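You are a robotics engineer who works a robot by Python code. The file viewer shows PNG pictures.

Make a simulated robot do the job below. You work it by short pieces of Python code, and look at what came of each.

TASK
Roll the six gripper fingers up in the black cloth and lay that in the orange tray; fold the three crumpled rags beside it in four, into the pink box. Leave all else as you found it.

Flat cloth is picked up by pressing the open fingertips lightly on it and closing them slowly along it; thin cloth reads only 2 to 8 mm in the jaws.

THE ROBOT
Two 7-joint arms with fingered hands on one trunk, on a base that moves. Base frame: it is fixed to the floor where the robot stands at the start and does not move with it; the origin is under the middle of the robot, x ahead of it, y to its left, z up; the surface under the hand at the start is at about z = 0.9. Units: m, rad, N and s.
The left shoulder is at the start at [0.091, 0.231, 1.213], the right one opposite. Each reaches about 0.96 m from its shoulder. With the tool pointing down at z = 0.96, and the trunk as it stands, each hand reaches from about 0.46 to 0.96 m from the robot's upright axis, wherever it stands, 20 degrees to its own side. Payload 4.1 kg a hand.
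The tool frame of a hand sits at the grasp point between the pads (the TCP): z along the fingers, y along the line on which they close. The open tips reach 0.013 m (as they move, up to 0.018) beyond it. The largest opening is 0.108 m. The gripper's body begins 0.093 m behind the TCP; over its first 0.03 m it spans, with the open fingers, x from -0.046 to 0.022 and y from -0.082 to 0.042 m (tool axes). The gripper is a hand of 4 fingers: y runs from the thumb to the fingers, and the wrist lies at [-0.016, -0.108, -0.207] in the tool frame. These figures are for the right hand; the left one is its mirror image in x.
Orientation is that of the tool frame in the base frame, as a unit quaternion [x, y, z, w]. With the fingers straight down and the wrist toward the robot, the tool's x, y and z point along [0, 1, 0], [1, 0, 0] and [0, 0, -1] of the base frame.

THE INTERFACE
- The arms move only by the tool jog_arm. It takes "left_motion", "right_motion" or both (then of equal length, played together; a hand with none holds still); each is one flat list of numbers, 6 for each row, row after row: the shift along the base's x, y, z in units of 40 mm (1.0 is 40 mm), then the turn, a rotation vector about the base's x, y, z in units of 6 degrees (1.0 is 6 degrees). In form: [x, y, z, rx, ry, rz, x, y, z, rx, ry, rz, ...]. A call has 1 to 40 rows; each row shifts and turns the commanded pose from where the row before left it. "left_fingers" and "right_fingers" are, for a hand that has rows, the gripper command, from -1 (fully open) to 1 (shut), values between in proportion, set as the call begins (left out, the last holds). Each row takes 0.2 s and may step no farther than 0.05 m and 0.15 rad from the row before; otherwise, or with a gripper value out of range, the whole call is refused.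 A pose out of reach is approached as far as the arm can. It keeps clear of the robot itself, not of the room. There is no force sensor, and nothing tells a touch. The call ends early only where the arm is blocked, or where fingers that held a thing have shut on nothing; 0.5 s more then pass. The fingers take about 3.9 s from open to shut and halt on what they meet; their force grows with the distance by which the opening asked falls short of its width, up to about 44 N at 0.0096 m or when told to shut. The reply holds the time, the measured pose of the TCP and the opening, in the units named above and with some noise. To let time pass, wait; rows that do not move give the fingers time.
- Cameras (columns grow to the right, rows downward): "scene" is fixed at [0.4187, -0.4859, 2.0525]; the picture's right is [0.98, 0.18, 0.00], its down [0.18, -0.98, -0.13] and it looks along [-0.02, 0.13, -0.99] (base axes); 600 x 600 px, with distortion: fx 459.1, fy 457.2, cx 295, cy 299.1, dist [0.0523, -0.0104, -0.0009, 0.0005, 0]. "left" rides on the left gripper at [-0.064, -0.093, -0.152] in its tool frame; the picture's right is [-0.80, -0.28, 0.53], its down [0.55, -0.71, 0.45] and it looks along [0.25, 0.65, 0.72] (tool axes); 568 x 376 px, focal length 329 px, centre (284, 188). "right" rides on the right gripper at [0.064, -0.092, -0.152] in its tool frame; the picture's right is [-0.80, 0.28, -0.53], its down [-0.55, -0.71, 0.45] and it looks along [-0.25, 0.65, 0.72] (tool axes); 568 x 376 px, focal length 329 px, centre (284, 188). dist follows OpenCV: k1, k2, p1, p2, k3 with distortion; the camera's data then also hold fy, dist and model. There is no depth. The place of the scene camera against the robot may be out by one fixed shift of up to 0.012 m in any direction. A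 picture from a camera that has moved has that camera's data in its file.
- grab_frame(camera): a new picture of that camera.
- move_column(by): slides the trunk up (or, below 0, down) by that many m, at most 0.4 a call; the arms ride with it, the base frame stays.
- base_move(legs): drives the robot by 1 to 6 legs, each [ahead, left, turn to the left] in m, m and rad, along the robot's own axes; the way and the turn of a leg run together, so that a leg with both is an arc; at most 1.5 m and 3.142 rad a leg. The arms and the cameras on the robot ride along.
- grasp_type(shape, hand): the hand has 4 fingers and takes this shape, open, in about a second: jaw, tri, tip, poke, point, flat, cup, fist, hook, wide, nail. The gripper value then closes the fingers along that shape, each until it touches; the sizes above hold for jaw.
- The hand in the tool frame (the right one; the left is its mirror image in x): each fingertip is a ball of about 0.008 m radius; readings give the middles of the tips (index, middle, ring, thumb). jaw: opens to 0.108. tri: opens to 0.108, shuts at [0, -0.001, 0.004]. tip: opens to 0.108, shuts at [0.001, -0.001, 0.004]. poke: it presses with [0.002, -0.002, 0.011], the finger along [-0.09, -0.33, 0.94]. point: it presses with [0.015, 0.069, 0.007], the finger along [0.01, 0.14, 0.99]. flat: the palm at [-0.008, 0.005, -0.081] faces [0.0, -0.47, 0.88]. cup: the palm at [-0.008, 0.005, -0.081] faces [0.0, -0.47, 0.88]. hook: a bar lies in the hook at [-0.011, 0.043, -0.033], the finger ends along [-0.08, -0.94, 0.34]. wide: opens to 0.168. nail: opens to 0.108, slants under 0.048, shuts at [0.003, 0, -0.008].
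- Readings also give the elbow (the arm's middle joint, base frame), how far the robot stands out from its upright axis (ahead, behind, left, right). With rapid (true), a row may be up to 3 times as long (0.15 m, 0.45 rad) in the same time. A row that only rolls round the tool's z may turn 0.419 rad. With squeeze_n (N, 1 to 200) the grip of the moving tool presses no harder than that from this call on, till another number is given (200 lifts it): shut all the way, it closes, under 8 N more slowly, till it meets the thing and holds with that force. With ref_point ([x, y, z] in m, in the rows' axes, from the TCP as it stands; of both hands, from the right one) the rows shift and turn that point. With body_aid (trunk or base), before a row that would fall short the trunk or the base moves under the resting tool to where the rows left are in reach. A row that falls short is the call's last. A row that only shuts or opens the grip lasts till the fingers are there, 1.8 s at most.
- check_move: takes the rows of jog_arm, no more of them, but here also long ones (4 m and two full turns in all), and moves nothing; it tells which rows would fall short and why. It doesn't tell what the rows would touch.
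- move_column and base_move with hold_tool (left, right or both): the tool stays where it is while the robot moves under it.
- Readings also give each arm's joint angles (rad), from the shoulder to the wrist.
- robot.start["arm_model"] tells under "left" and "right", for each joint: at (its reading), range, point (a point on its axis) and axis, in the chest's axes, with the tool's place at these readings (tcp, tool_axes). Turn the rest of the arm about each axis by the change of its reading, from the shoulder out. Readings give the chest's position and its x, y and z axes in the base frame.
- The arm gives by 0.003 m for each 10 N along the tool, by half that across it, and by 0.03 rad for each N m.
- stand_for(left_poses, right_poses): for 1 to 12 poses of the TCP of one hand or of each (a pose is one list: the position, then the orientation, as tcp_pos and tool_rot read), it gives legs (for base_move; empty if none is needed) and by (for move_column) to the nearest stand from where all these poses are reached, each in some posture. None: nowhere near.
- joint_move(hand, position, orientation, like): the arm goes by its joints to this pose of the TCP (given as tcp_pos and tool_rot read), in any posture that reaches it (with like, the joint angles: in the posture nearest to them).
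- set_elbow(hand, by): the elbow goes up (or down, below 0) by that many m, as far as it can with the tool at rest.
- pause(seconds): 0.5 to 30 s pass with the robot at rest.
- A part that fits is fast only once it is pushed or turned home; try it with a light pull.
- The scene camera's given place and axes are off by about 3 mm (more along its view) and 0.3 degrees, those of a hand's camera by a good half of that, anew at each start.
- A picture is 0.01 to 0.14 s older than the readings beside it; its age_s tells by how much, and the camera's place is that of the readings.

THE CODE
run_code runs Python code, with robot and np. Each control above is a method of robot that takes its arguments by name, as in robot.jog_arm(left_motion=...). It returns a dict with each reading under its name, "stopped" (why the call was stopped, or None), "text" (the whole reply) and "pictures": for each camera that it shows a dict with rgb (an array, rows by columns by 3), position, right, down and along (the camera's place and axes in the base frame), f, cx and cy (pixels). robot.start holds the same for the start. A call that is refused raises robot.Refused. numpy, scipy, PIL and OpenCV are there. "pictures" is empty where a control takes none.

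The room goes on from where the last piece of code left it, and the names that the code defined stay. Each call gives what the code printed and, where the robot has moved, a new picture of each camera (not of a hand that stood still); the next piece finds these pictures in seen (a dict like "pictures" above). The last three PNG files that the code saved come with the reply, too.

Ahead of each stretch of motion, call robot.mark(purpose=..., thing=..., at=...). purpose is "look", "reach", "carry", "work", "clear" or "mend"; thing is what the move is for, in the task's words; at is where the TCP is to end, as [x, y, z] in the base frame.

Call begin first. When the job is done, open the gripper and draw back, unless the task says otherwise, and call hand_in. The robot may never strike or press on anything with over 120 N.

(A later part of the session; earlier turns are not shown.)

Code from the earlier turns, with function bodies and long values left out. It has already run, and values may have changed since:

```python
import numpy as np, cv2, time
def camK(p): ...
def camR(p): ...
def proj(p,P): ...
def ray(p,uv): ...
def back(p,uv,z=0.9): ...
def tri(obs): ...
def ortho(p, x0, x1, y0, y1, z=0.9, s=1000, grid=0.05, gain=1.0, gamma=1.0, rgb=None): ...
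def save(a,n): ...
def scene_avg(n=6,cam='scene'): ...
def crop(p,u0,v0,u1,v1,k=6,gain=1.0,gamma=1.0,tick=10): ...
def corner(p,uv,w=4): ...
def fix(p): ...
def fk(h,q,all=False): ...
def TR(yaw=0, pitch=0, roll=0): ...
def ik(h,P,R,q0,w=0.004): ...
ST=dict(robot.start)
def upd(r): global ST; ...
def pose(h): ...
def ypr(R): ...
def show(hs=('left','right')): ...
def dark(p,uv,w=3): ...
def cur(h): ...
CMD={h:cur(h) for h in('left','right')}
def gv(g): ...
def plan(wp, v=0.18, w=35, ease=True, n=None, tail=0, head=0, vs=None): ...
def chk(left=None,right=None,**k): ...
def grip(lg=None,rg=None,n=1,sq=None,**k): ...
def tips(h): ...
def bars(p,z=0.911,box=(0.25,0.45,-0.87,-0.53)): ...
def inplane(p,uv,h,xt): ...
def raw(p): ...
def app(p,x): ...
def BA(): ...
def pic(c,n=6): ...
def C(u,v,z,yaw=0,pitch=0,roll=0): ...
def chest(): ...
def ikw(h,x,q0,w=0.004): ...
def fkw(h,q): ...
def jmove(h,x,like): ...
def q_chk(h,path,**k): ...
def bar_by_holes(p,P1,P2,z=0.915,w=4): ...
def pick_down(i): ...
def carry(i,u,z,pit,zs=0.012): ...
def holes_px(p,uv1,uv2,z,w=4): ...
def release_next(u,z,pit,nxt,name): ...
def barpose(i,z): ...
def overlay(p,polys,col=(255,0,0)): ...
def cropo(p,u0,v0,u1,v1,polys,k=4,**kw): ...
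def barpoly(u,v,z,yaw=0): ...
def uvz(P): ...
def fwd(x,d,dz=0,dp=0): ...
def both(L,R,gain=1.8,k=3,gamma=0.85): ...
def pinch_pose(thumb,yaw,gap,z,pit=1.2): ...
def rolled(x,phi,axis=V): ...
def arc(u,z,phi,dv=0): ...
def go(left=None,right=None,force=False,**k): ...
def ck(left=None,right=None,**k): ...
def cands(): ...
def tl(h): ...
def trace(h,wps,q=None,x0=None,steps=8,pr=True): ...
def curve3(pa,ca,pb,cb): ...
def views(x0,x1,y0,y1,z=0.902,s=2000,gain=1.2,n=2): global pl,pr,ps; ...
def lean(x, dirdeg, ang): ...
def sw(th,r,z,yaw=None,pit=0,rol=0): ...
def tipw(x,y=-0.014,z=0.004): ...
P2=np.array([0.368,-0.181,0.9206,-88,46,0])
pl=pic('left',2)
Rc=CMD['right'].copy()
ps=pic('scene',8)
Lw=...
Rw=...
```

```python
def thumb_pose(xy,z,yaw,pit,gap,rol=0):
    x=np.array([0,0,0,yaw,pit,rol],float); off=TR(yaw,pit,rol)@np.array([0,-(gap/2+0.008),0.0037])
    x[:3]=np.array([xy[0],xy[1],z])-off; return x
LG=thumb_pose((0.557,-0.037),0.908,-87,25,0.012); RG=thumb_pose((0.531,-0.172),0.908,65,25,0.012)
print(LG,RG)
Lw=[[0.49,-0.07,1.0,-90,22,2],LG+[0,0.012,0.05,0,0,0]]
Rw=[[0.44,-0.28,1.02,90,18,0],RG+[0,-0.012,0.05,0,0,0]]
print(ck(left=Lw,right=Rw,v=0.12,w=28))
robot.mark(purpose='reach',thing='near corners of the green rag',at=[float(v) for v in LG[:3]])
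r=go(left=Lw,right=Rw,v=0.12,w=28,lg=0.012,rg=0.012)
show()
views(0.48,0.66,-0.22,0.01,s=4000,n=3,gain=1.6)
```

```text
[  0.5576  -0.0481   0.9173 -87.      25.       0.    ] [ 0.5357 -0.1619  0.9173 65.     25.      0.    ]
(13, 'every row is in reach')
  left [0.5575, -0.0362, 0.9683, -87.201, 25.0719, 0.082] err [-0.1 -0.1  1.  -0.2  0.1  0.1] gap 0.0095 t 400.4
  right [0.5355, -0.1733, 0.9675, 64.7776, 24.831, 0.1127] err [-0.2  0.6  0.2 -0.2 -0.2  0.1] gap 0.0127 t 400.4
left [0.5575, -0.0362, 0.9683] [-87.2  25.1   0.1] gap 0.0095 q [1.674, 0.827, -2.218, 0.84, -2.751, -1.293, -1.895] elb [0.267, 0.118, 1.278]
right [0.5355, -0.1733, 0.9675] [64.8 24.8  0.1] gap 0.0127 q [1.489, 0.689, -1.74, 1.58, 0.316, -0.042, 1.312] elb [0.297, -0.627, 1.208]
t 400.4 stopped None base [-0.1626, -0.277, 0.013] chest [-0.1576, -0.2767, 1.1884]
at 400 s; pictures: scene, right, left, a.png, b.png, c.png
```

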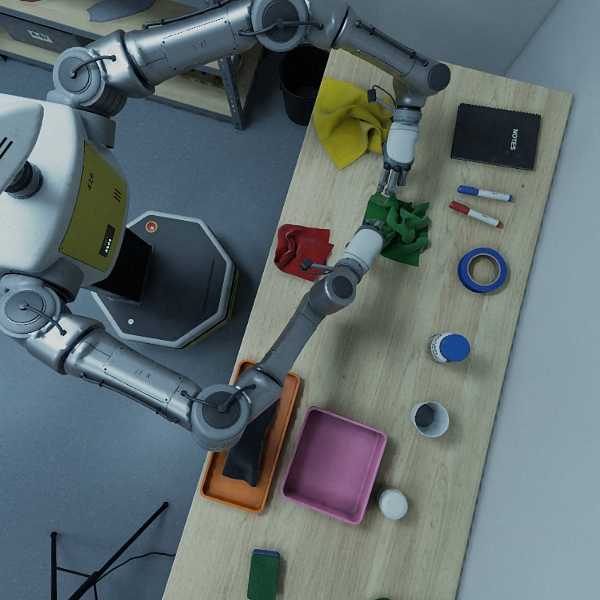

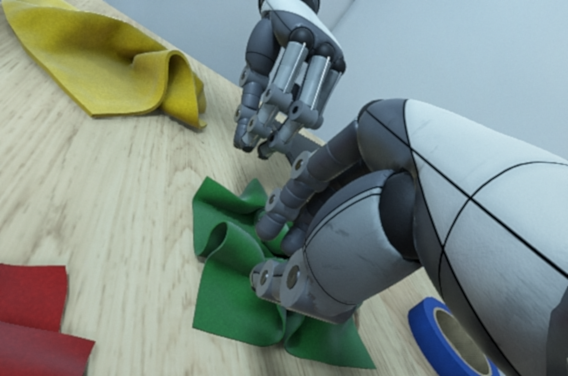

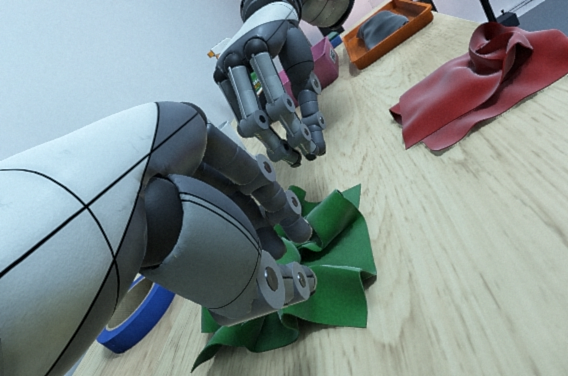

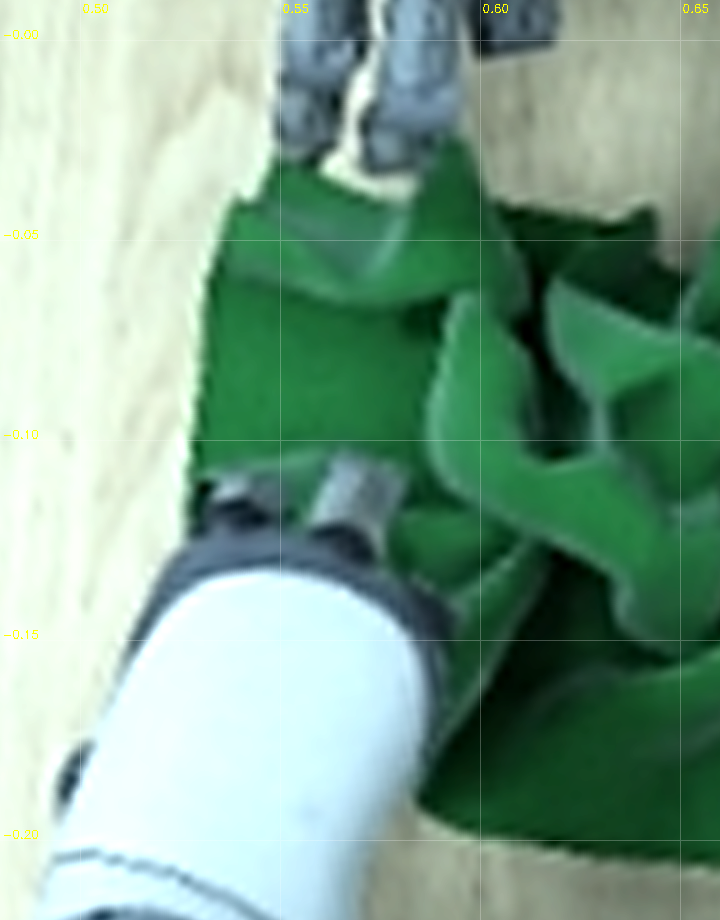

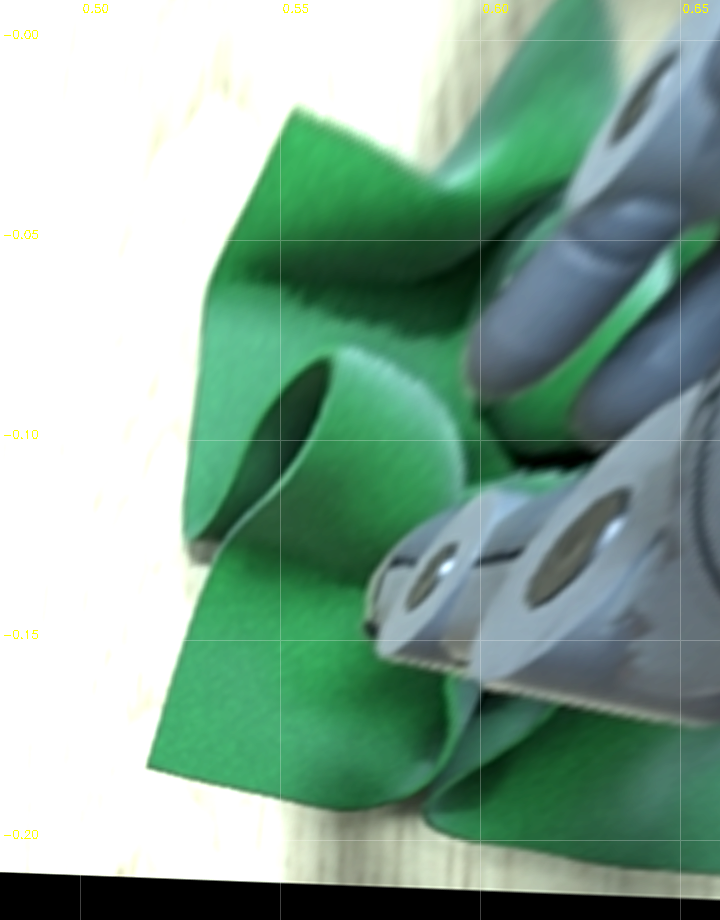

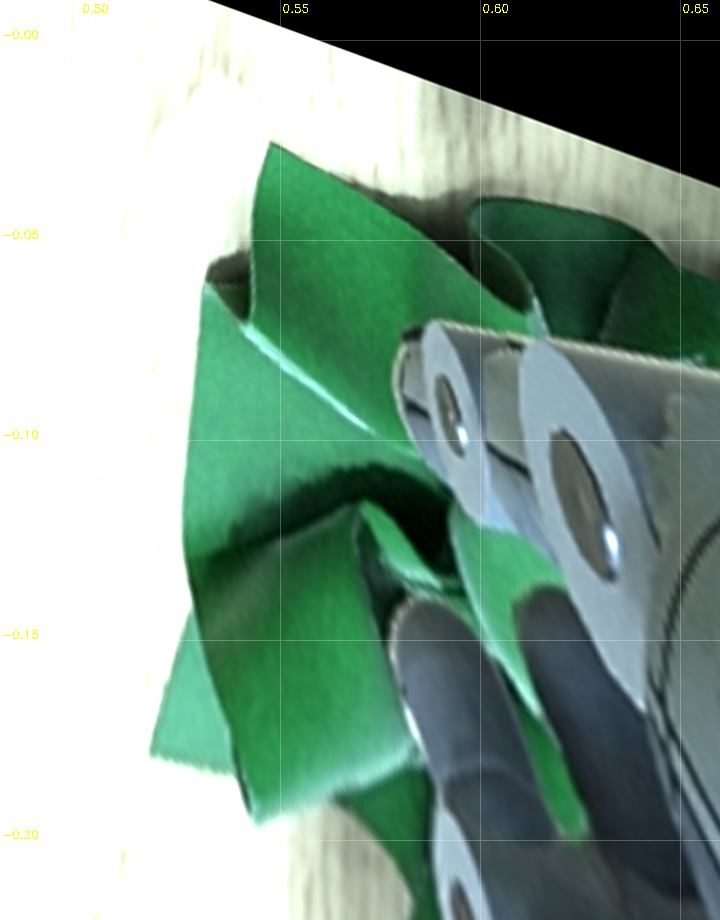

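```python
L0=pinch_pose((0.5555,-0.034),-92,0.026,0.9126,0.3)
RG=thumb_pose((0.529,-0.174),0.9078,66,38,0.012)
Lw=[L0+[0,0.004,0.035,0,6,0],L0+[0,0,0.016,0,0.5,0],L0]
Rw=[RG+[0,-0.005,0.035,0,-2,0],RG+[0,0,0.016,0,0,0],RG]
print(ck(left=Lw,right=Rw,vs=[0.05,0.05,0.025],w=20))
r=go(left=Lw,right=Rw,vs=[0.05,0.05,0.025],w=20,lg=0.026,tail=1)
print(tips('left'),tips('right'))
pl=pic('left',2); pr=pic('right',2)
save(np.vstack([crop(pl,200,150,400,350,k=4,gain=1.6),crop(pr,140,140,340,340,k=4,gain=1.6)]),'a.png')
```

```text
(12, 'every row is in reach')
  left [0.5548, -0.0557, 0.9142, -91.9484, 0.4563, 0.1224] err [ 0.  -0.7  1.6  0.1  0.2  0.1] gap 0.0273 t 403.4
  right [0.5327, -0.1661, 0.9203, 66.1382, 38.0865, -0.1893] err [ 0.1 -0.1  1.   0.1  0.1 -0.2] gap 0.0127 t 403.4
[[ 0.5444 -0.076   0.9111]
 [ 0.5645 -0.0761  0.9098]
 [ 0.5813 -0.0484  0.9741]
 [ 0.5572 -0.0349  0.9105]] [[ 0.5303 -0.1508  0.9255]
 [ 0.5472 -0.1576  0.9254]
 [ 0.5395 -0.2169  0.9626]
 [ 0.5291 -0.1742  0.9115]]
at 403 s; pictures: scene, right, left, a.png
```

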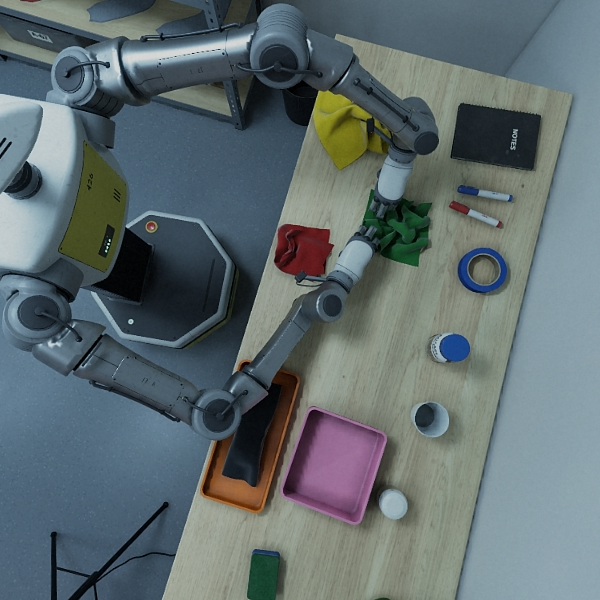

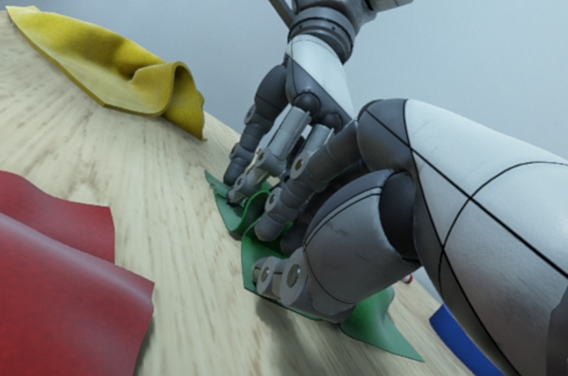

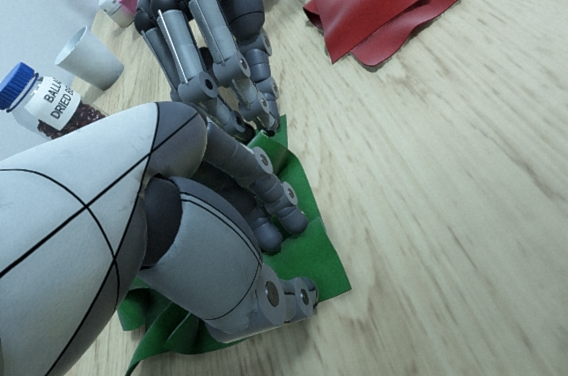

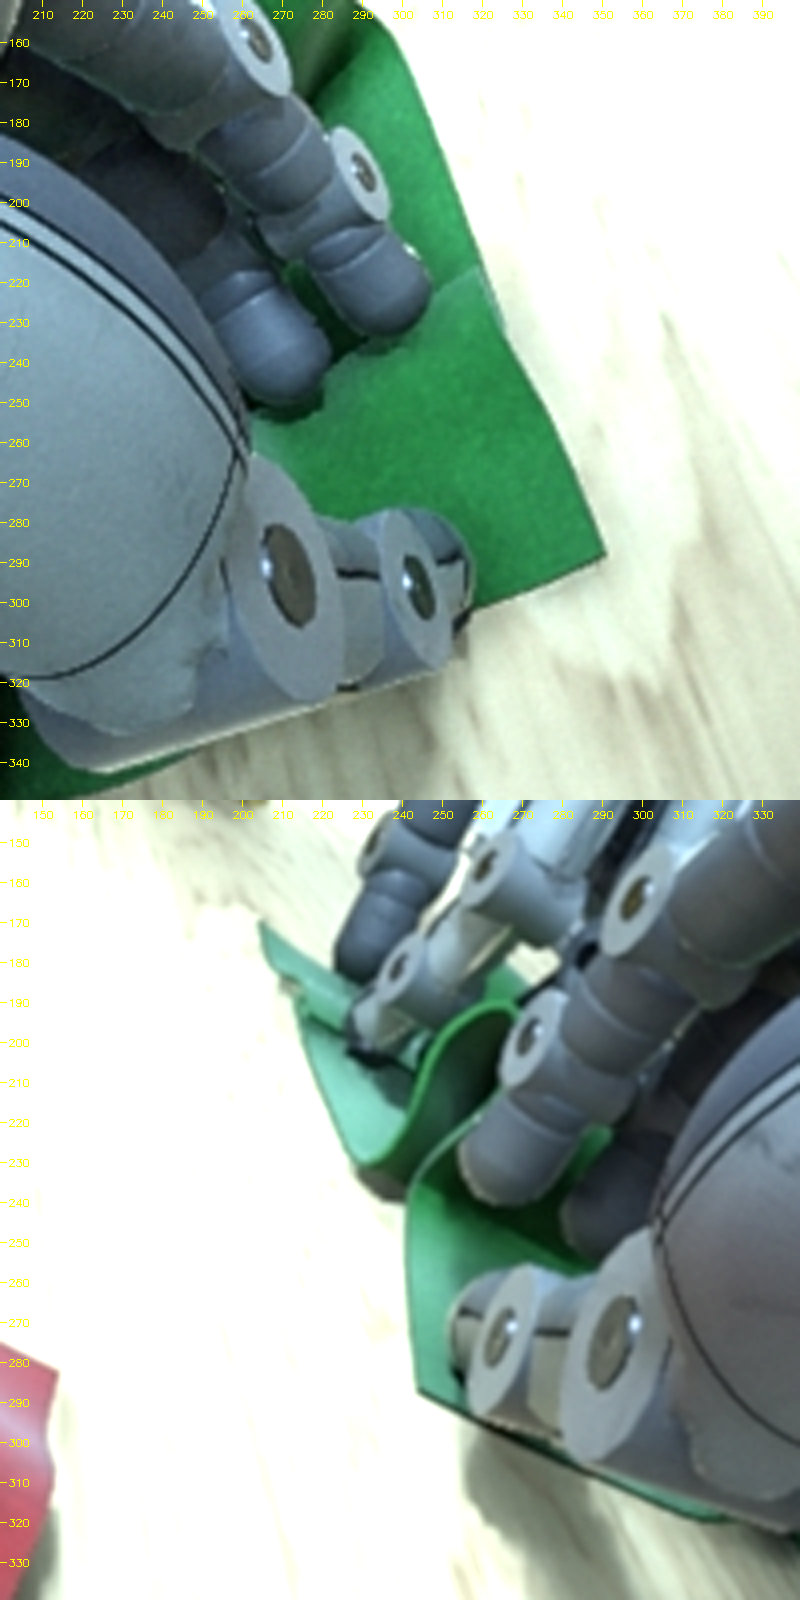

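```python
L1=fwd(L0,0.008)
robot.mark(purpose='work',thing='pinch the near left corner of the green rag',at=[float(v) for v in L1[:3]])
r=go(left=[L1],right=[RG+[-0.002,-0.008,0.0005,0,0,0]],lg=0,sq=15,n=5,ease=False,tail=2)
print(tl('left'))
pl=pic('left',2); a=crop(pl,200,150,400,350,k=4,gain=1.6)
R1=thumb_pose((0.520,-0.232),0.9083,66,30,0.012)
robot.mark(purpose='work',thing='draw the near edge of the green rag out',at=[float(v) for v in R1[:3]])
r=go(left=[L1+[0,0.004,0.012,0,0,0]],right=[R1],v=0.05,tail=1)
print(tl('left'),tips('right'))
views(0.48,0.66,-0.26,-0.01,s=3600,n=2,gain=1.6)
save(np.vstack([a,crop(pl,200,150,400,350,k=4,gain=1.6)]),'a.png')
```

```text
left [0.5545, -0.0629, 0.9144, -91.9484, 0.4563, 0.1224] err [0.  0.1 1.8 0.1 0.2 0.1] gap 0.0 t 405.3
  right [0.5306, -0.1739, 0.9216, 66.1382, 38.0865, -0.1893] err [ 0.   0.1  1.8  0.1  0.1 -0.2] gap 0.014 t 405.3
[[-0.0096, -0.0, 0.0041], [0.0092, -0.0028, 0.0015], [0.0266, -0.008, -0.0614], [-0.0011, -0.0067, 0.0041]]
  left [0.5542, -0.0591, 0.9253, -91.9479, 0.4582, 0.0078] err [-0.3 -0.1  0.7  0.1  0.2  0. ] gap 0.0 t 407.2
  right [0.5243, -0.2219, 0.9209, 66.1354, 30.2258, -0.1292] err [ 0.1  0.7  2.4  0.1  0.2 -0.1] gap 0.0116 t 407.2
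[[-0.0097, 0.0015, 0.004], [0.0102, -0.003, 0.0004], [0.0275, -0.004, -0.0718], [-0.0009, -0.0046, 0.0029]] [[ 0.5221 -0.206   0.9243]
 [ 0.539  -0.2129  0.9241]
 [ 0.5337 -0.267   0.9687]
 [ 0.5203 -0.2319  0.9112]]
at 407 s; pictures: scene, right, left, b.png, c.png, a.png
```

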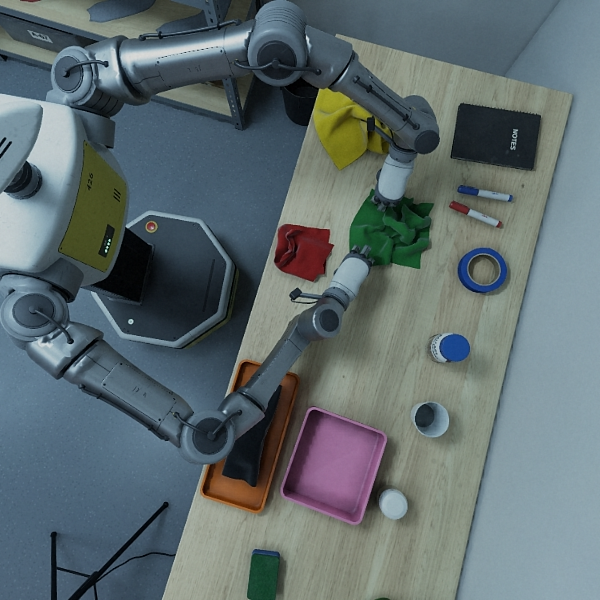

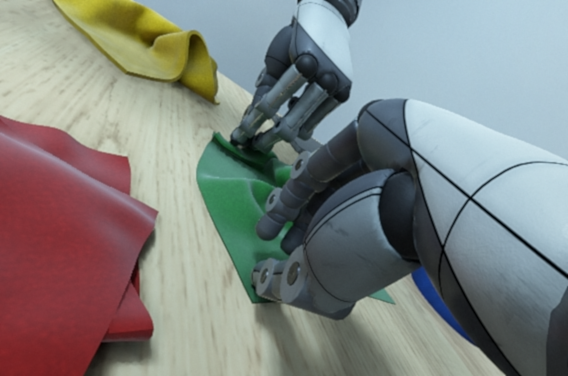

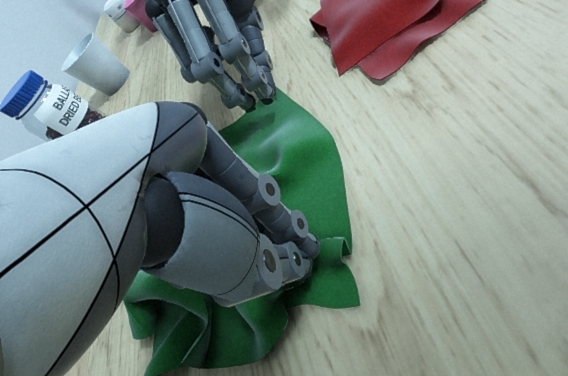

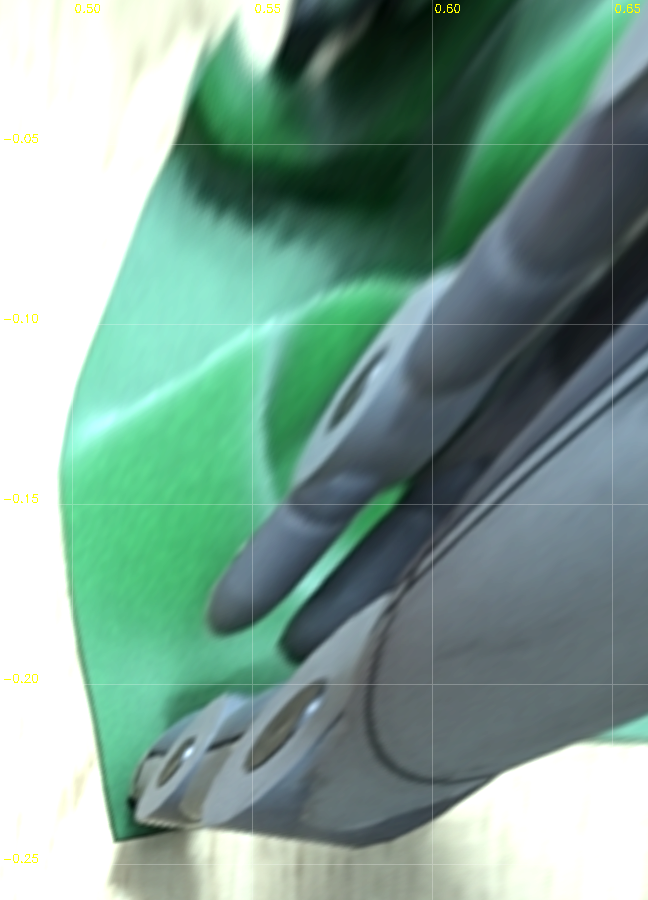

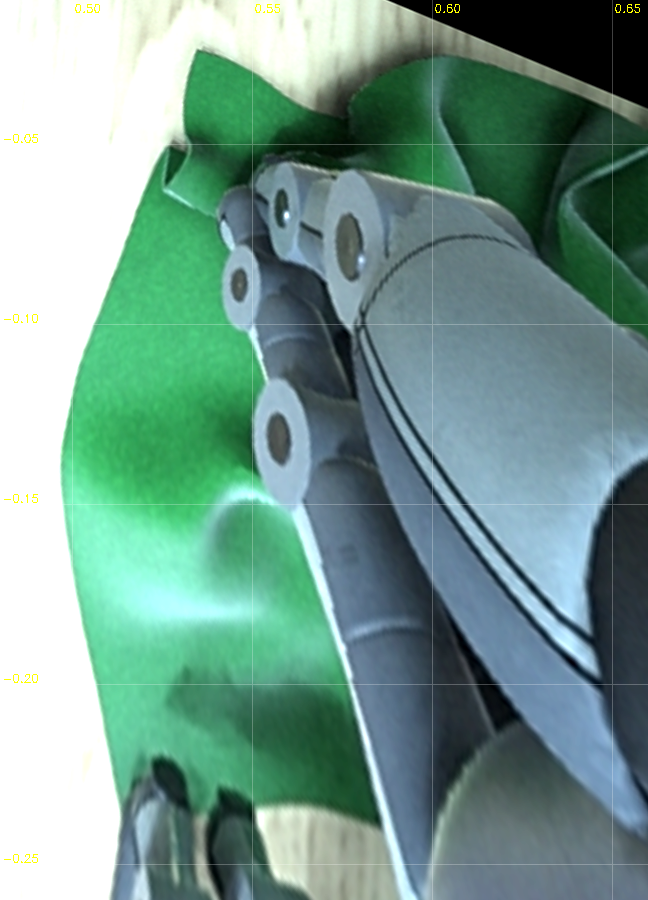

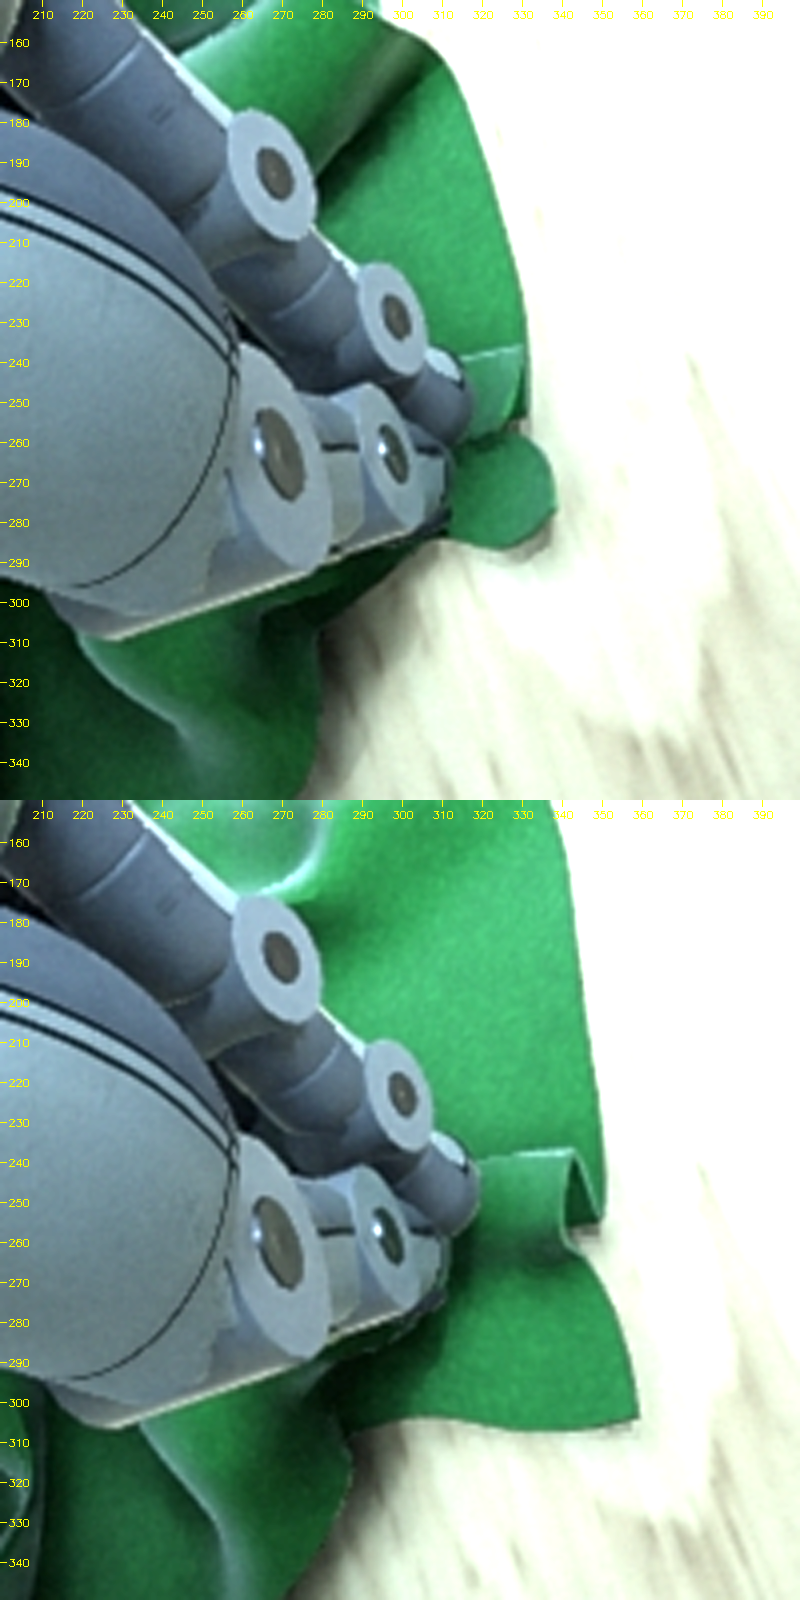

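```python
L0=pinch_pose((0.546,-0.042),-104,0.030,0.9126,0.3)
R0=thumb_pose((0.5205,-0.2315),0.9083,78,1.2,0.042); print(L0,R0); R0[2]=0.9126
Rm=thumb_pose((0.5203,-0.2317),0.9092,72,14,0.032)
Rn=thumb_pose((0.5205,-0.2315),0.9088,77,5,0.042)
robot.mark(purpose='mend',thing='near corners of the green rag',at=[float(v) for v in L0[:3]])
Lw=[[0.549,-0.061,0.943,-99,0.3,0],L0+[0,0,0.02,0,0,0],L0]
r=go(left=Lw,right=[Rm,Rn,R0],vs=[0.025,0.03,0.025],w=15,lg=0.030,rg=0.042,tail=1)
print(tips('left'),tips('right'))
pl=pic('left',2); pr=pic('right',2)
save(np.vstack([crop(pl,200,150,400,350,k=4,gain=1.5),crop(pr,160,160,360,360,k=4,gain=1.5)]),'a.png')
```

```text
[   0.5404   -0.0643    0.9126 -104.        0.3       0.    ] [ 0.5265 -0.2032  0.9126 78.      1.2     0.    ]
  left [0.5398, -0.0639, 0.9142, -104.009, 0.3271, 0.1556] err [-0.6  0.4  1.6 -0.   0.   0.2] gap 0.0292 t 411.1
  right [0.5265, -0.2025, 0.9138, 78.181, 1.0491, -0.1217] err [-0.   0.7  1.2  0.2 -0.2 -0.1] gap 0.0189 t 411.1
[[ 0.525  -0.0841  0.9096]
 [ 0.5434 -0.0875  0.9104]
 [ 0.5681 -0.0634  0.9743]
 [ 0.5463 -0.0412  0.9119]] [[ 0.5209 -0.1874  0.9104]
 [ 0.539  -0.1908  0.9097]
 [ 0.5512 -0.2159  0.9764]
 [ 0.5239 -0.2215  0.9116]]
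at 411 s; pictures: scene, right, left, a.png
```

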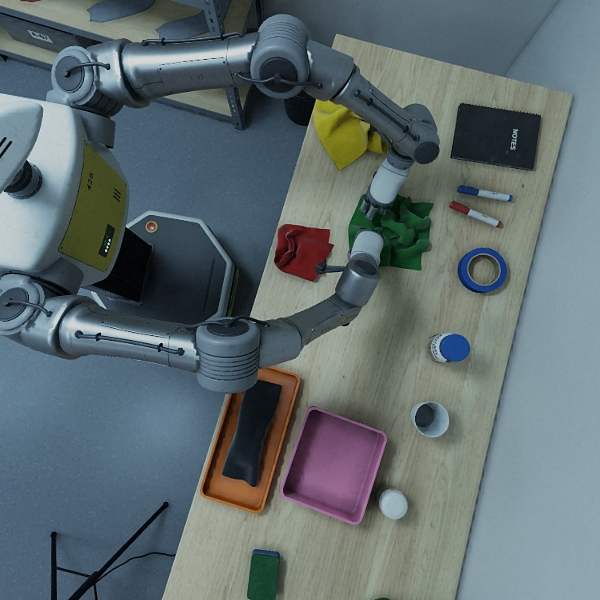

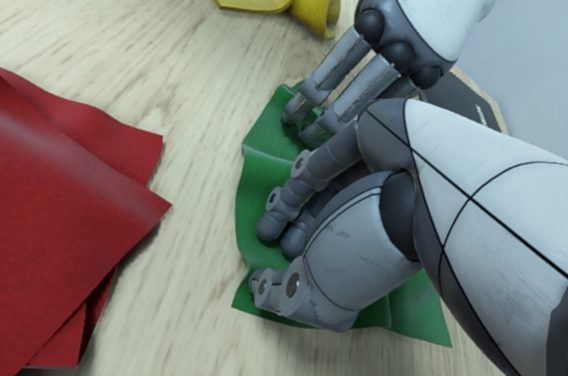

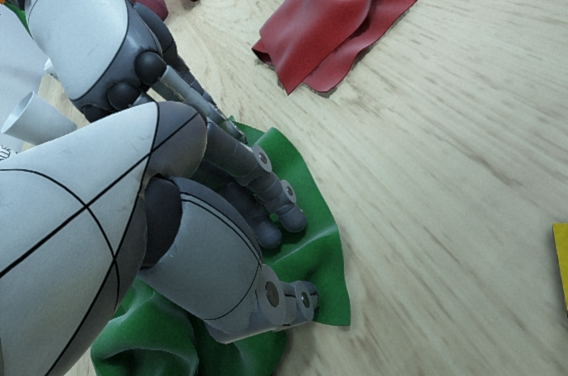

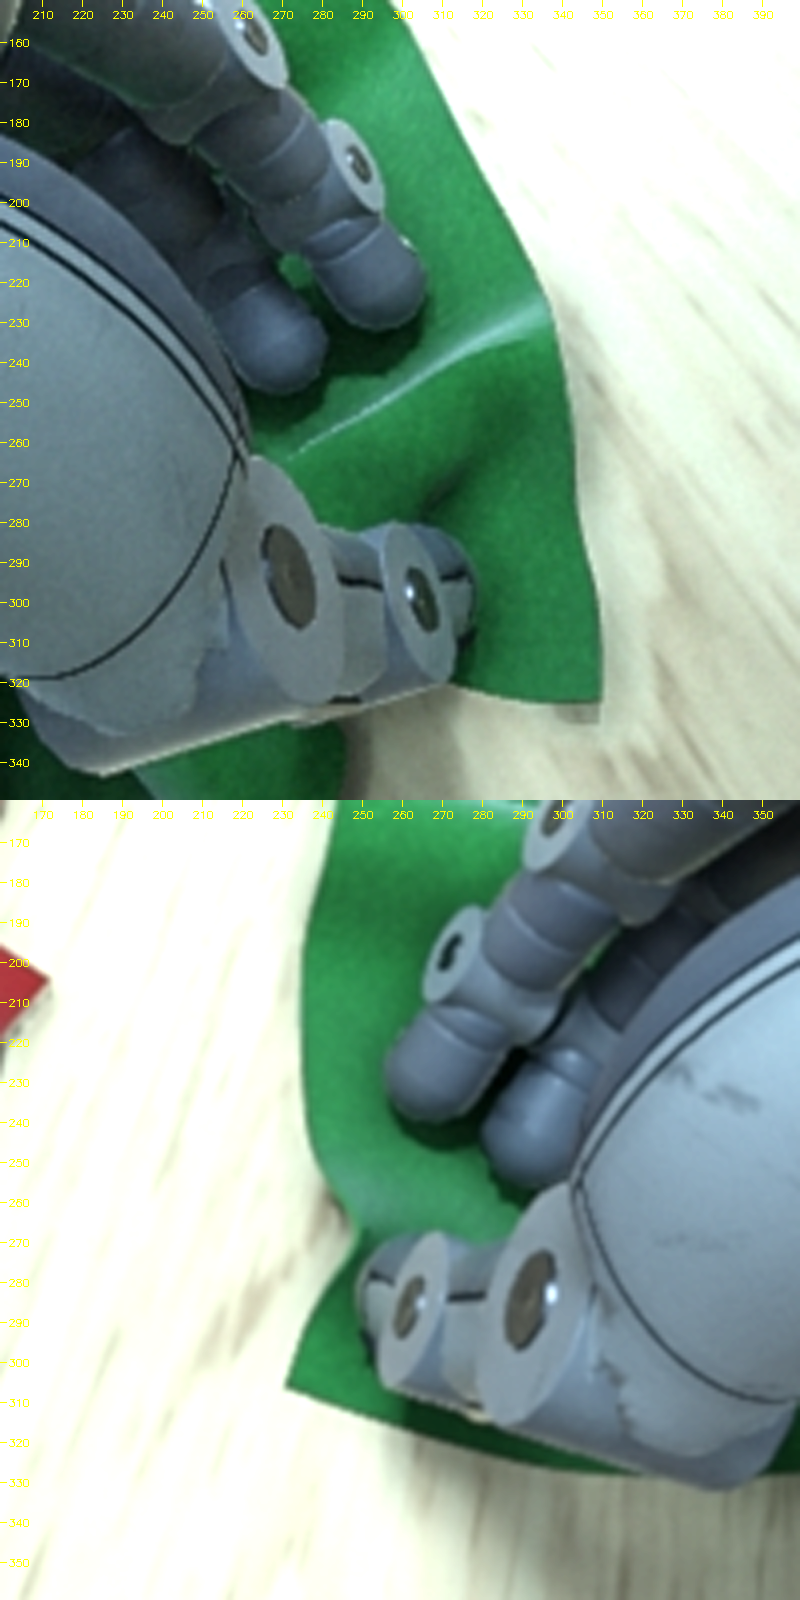

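```python
show()
print(tl('left')); print(tl('right'))
import inspect
```

```text
left [0.5398, -0.0639, 0.9142] [-104.     0.3    0.2] gap 0.0292 q [1.822, 0.569, -2.512, 0.916, -2.876, -1.196, -1.981] elb [0.293, 0.019, 1.305]
right [0.5265, -0.2025, 0.9138] [78.2  1.  -0.1] gap 0.0189 q [1.854, 0.443, -2.36, 1.321, 0.37, 0.421, 1.522] elb [0.303, -0.509, 1.307]
t 411.1 stopped None base [-0.1626, -0.277, 0.013] chest [-0.158, -0.2768, 1.1884]
[[-0.0095, 0.0232, 0.0047], [0.0092, 0.022, 0.004], [0.0275, -0.007, -0.0601], [0.0008, -0.0236, 0.0022]]
[[0.0086, 0.0136, 0.0036], [-0.0098, 0.0139, 0.0044], [-0.0271, -0.0069, -0.0627], [-0.0013, -0.0192, 0.0019]]
at 411 s; pictures: none, as the robot has not moved
```

```python
pl=pic('left',2); pr=pic('right',2); ps=pic('scene',2)
save(pl['rgb'],'a.png'); save(pr['rgb'],'b.png'); save(ortho(ps,0.25,0.9,-0.9,0.35,z=0.902,s=800,grid=0.1,gain=1.2),'c.png')
```

```text
at 411 s; pictures: a.png, b.png, c.png
```

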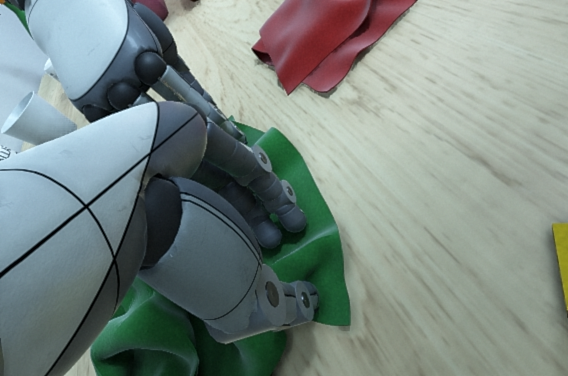

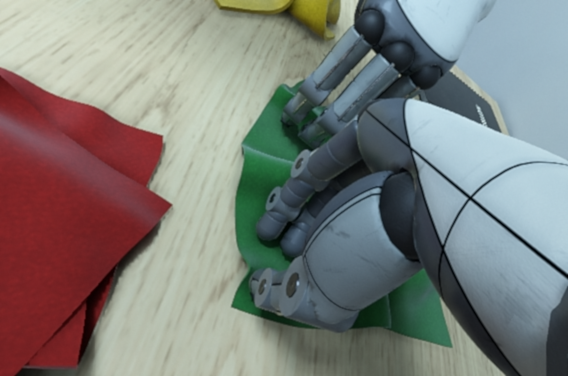

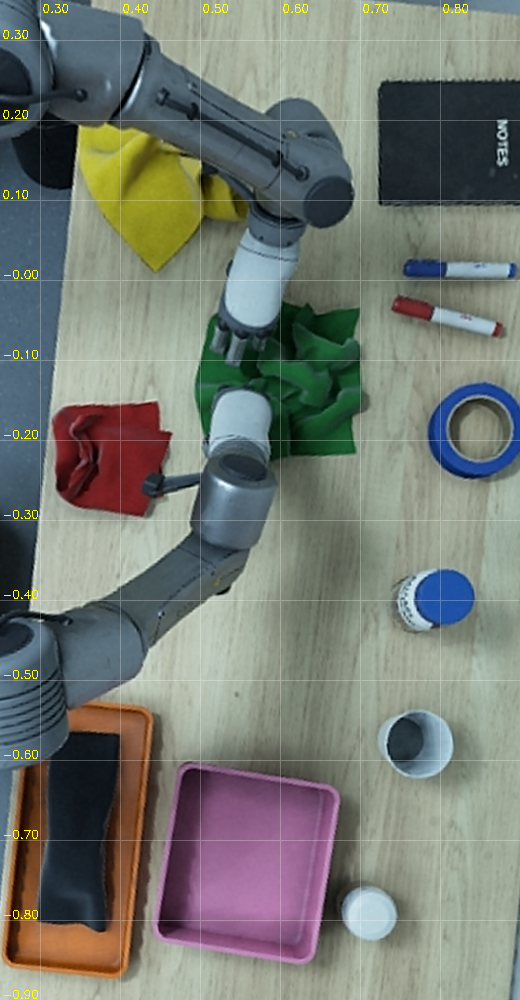

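```python
robot.mark(purpose="reach",thing="near corners of the green rag",at=[0.54,-0.064,0.9126])
go(left=[L0],right=[R0],lg=0,rg=0,sq=15,n=7,ease=False,tail=2)
show(); print(tl('left')); print(tl('right'))
```

```text
left [0.5401, -0.0645, 0.9145, -104.0087, 0.4547, 0.0559] err [-0.3 -0.2  1.9 -0.   0.2  0.1] gap 0.0 t 414.8
  right [0.5261, -0.2022, 0.9138, 78.181, 1.163, -0.1099] err [-0.4  1.   1.2  0.2 -0.  -0.1] gap 0.0 t 414.8
left [0.5401, -0.0645, 0.9145] [-104.     0.5    0.1] gap 0.0 q [1.82, 0.567, -2.51, 0.913, -2.876, -1.199, -1.979] elb [0.293, 0.019, 1.304]
right [0.5261, -0.2022, 0.9138] [78.2  1.2 -0.1] gap 0.0 q [1.852, 0.445, -2.356, 1.321, 0.372, 0.421, 1.52] elb [0.303, -0.51, 1.306]
t 414.8 stopped None base [-0.1626, -0.277, 0.013] chest [-0.1582, -0.2769, 1.1884]
[[-0.0114, 0.0048, 0.0046], [0.01, 0.0049, 0.0041], [0.0273, -0.0052, -0.0707], [-0.001, -0.0088, 0.0041]]
[[0.0095, 0.0038, 0.0037], [-0.0103, 0.0023, 0.0021], [-0.0266, -0.0049, -0.0702], [0.0021, -0.006, 0.0008]]
at 415 s; pictures: scene, right, left
```

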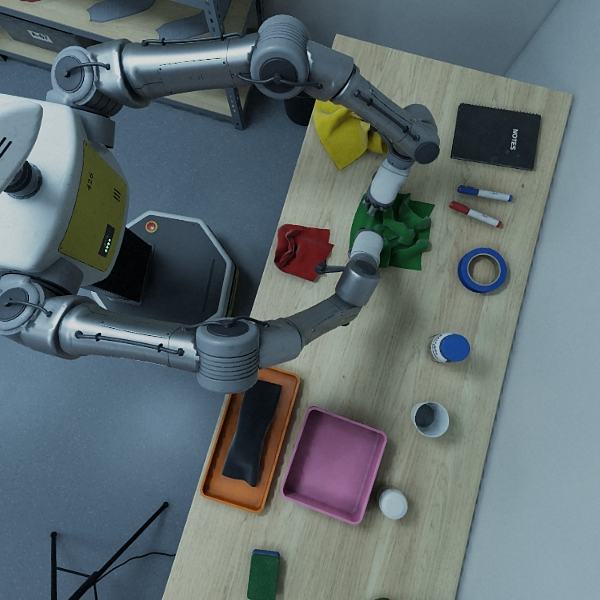

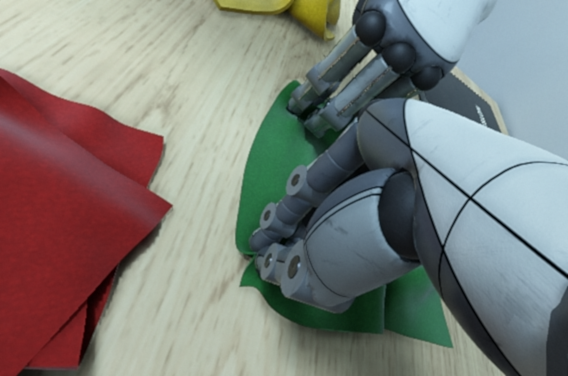

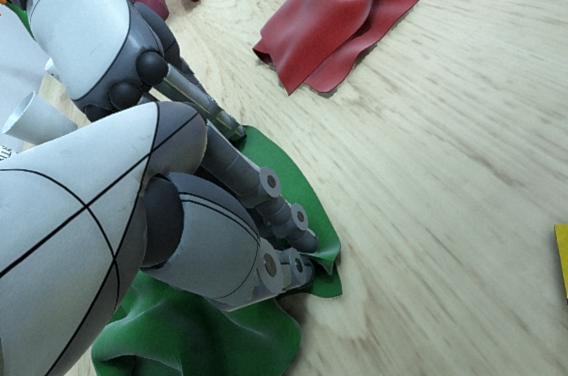

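```python
robot.mark(purpose="carry",thing="green rag",at=[0.54,-0.064,0.95])
L1=L0.copy(); R1=R0.copy(); L1[2]+=0.035; R1[2]+=0.035
go(left=[L1],right=[R1],v=0.06)
show(); print(tl('left')); print(tl('right'))
```

```text
left [0.5406, -0.0643, 0.9475, -104.0086, 0.341, 0.0419] err [ 0.2  0.  -0.1 -0.   0.   0. ] gap 0.0 t 416.1
  right [0.5266, -0.2023, 0.9474, 78.181, 1.0491, -0.1217] err [ 0.1  0.9 -0.2  0.2 -0.2 -0.1] gap 0.0 t 416.1
left [0.5406, -0.0643, 0.9475] [-104.     0.3    0. ] gap 0.0 q [1.88, 0.59, -2.519, 0.941, -2.876, -1.225, -1.955] elb [0.286, 0.02, 1.328]
right [0.5266, -0.2023, 0.9474] [78.2  1.  -0.1] gap 0.0 q [1.92, 0.464, -2.374, 1.347, 0.37, 0.45, 1.557] elb [0.296, -0.51, 1.333]
t 416.1 stopped None base [-0.1626, -0.277, 0.013] chest [-0.1568, -0.2767, 1.1883]
[[-0.0108, 0.0037, 0.0053], [0.0113, 0.0042, 0.0032], [0.0273, -0.0052, -0.0707], [-0.0006, -0.0078, 0.0039]]
[[0.0103, 0.0056, 0.0051], [-0.0111, -0.004, 0.0005], [-0.0266, -0.0049, -0.0702], [0.0015, -0.0009, 0.0002]]
at 416 s; pictures: scene, right, left
```

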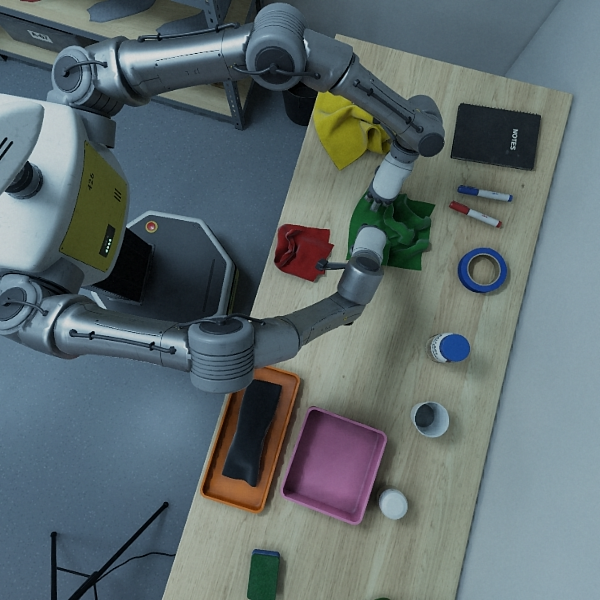

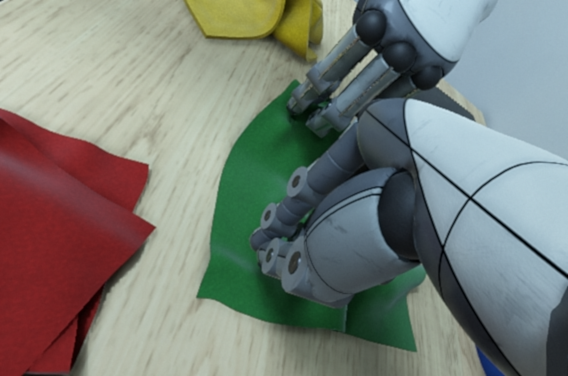

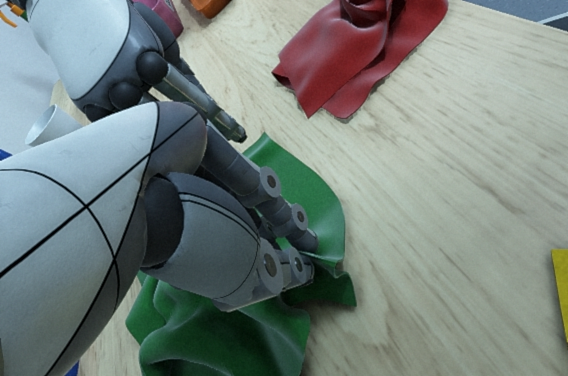

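```python
views(0.42,0.72,-0.32,-0.02,z=0.902,s=2500,n=3)
print(tips('right'))
```

```text
[[ 0.5177 -0.1946  0.9424]
 [ 0.5366 -0.2085  0.9469]
 [ 0.5512 -0.2138  1.0176]
 [ 0.5249 -0.2029  0.9472]]
at 416 s; pictures: a.png, b.png, c.png
```

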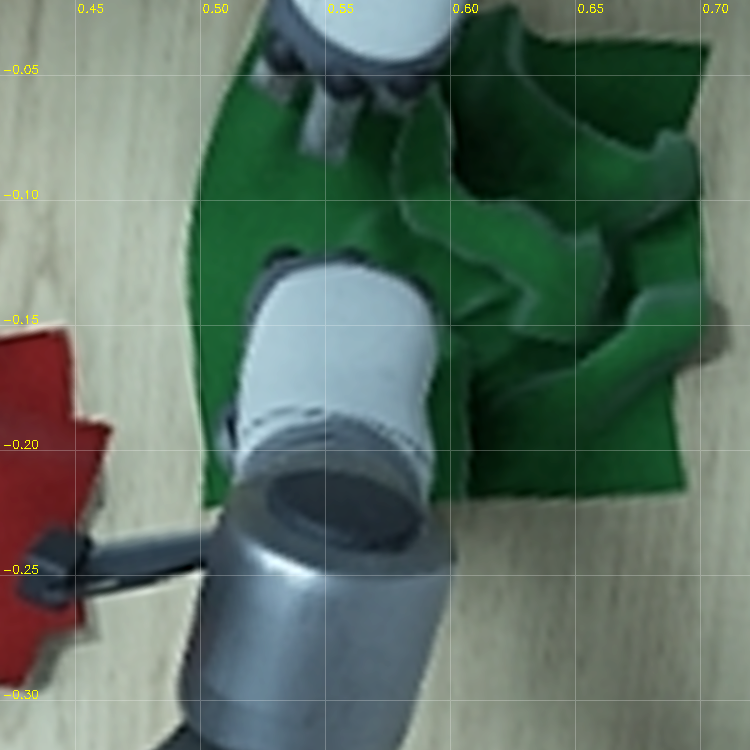

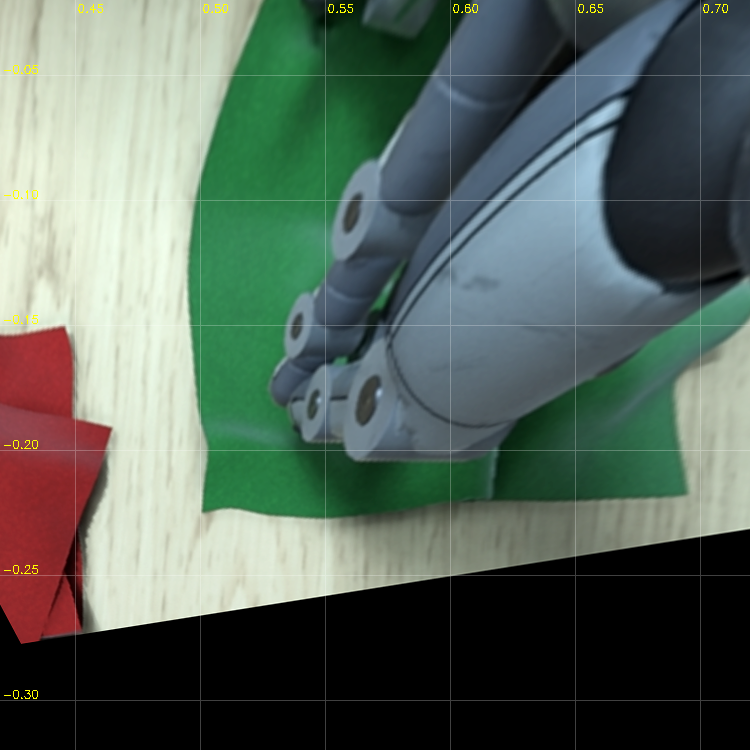

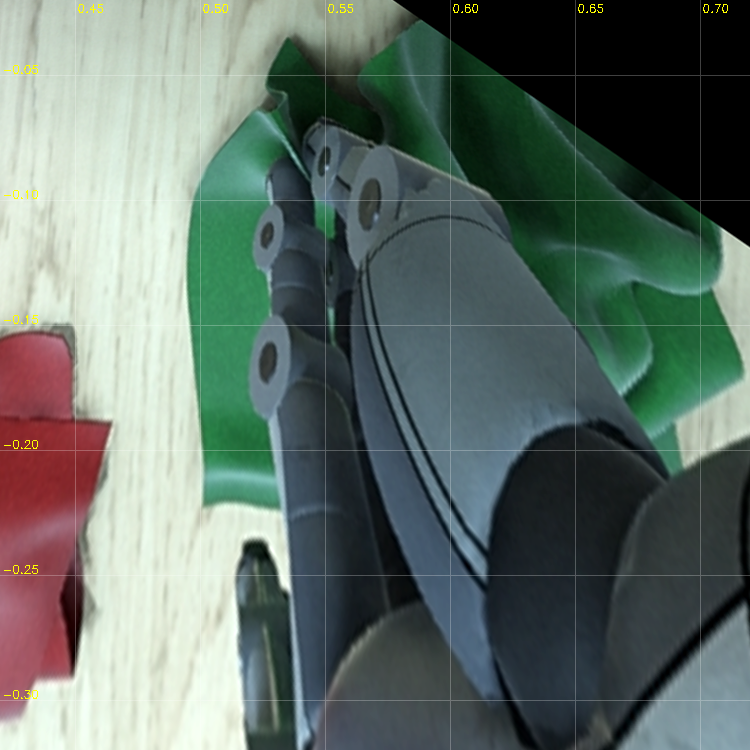

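```python
R0=pinch_pose((0.5155,-0.2135),75,0.042,0.9126,1.2); print(R0)
robot.mark(purpose="mend",thing="right near corner of the green rag",at=R0[:3].tolist())
Ra=R0.copy(); Ra[2]=0.932
go(right=[Ra],rg=0.042,n=7)
print(ST['right_finger_gap'])
go(right=[R0],v=0.04)
show(); print(tl('right')); print(tips('right'))
```

```text
[ 0.523  -0.1855  0.9126 75.      1.2     0.    ]
  right [0.5227, -0.1841, 0.9314, 75.0666, 1.1356, 0.1488] err [-0.3  1.4 -0.6  0.1 -0.1  0.1] gap 0.0421 t 418.0
0.0421
  right [0.5232, -0.1846, 0.9144, 74.9394, 0.9242, 0.0065] err [ 0.2  0.9  1.8 -0.1 -0.3  0. ] gap 0.0424 t 419.3
left [0.5398, -0.0644, 0.9478] [-104.     0.5    0.1] gap 0.0 q [1.88, 0.588, -2.519, 0.939, -2.876, -1.225, -1.955] elb [0.286, 0.02, 1.327]
right [0.5232, -0.1846, 0.9144] [74.9  0.9  0. ] gap 0.0424 q [1.869, 0.415, -2.354, 1.337, 0.387, 0.361, 1.578] elb [0.302, -0.497, 1.31]
t 419.3 stopped None base [-0.1626, -0.277, 0.013] chest [-0.1579, -0.2767, 1.1885]
[[0.0091, 0.0278, 0.0043], [-0.0102, 0.0296, 0.0036], [-0.0268, -0.0083, -0.0603], [-0.002, -0.0295, 0.0028]]
[[ 0.5217 -0.1553  0.9105]
 [ 0.5408 -0.1586  0.9113]
 [ 0.5467 -0.2005  0.9746]
 [ 0.5175 -0.2136  0.9111]]
at 419 s; pictures: scene, right
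```

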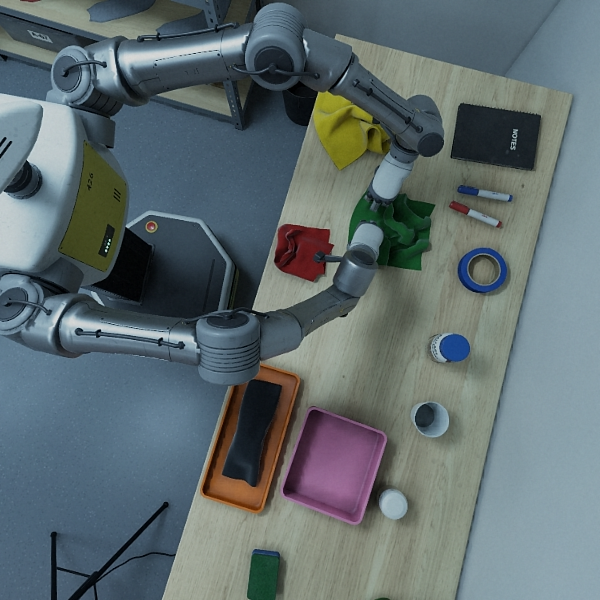

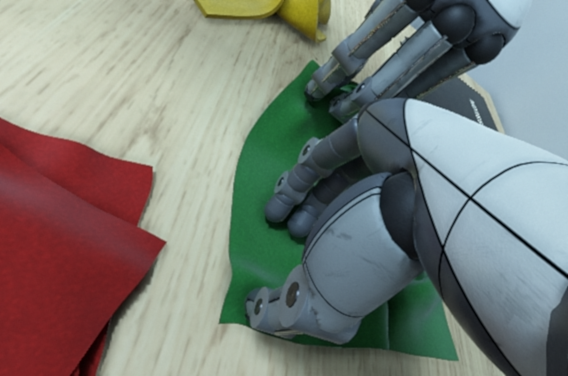

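```python
go(right=[R0],rg=0,sq=15,n=8,ease=False,tail=2)
show(); print(tl('right'))
```

```text
right [0.5232, -0.1852, 0.9148, 75.052, 1.0231, 0.1342] err [ 0.2  0.3  2.2  0.1 -0.2  0.1] gap 0.0 t 424.2
left [0.5401, -0.0646, 0.9477] [-104.     0.5    0.1] gap 0.0 q [1.878, 0.588, -2.519, 0.939, -2.876, -1.225, -1.955] elb [0.286, 0.02, 1.327]
right [0.5232, -0.1852, 0.9148] [75.1  1.   0.1] gap 0.0 q [1.869, 0.419, -2.353, 1.339, 0.387, 0.36, 1.576] elb [0.302, -0.498, 1.31]
t 424.2 stopped None base [-0.1626, -0.277, 0.013] chest [-0.1577, -0.2769, 1.1884]
[[0.0092, 0.0036, 0.0047], [-0.013, -0.0036, 0.0034], [-0.0269, -0.0038, -0.0711], [0.0004, -0.0077, 0.0046]]
at 424 s; pictures: scene, right
```

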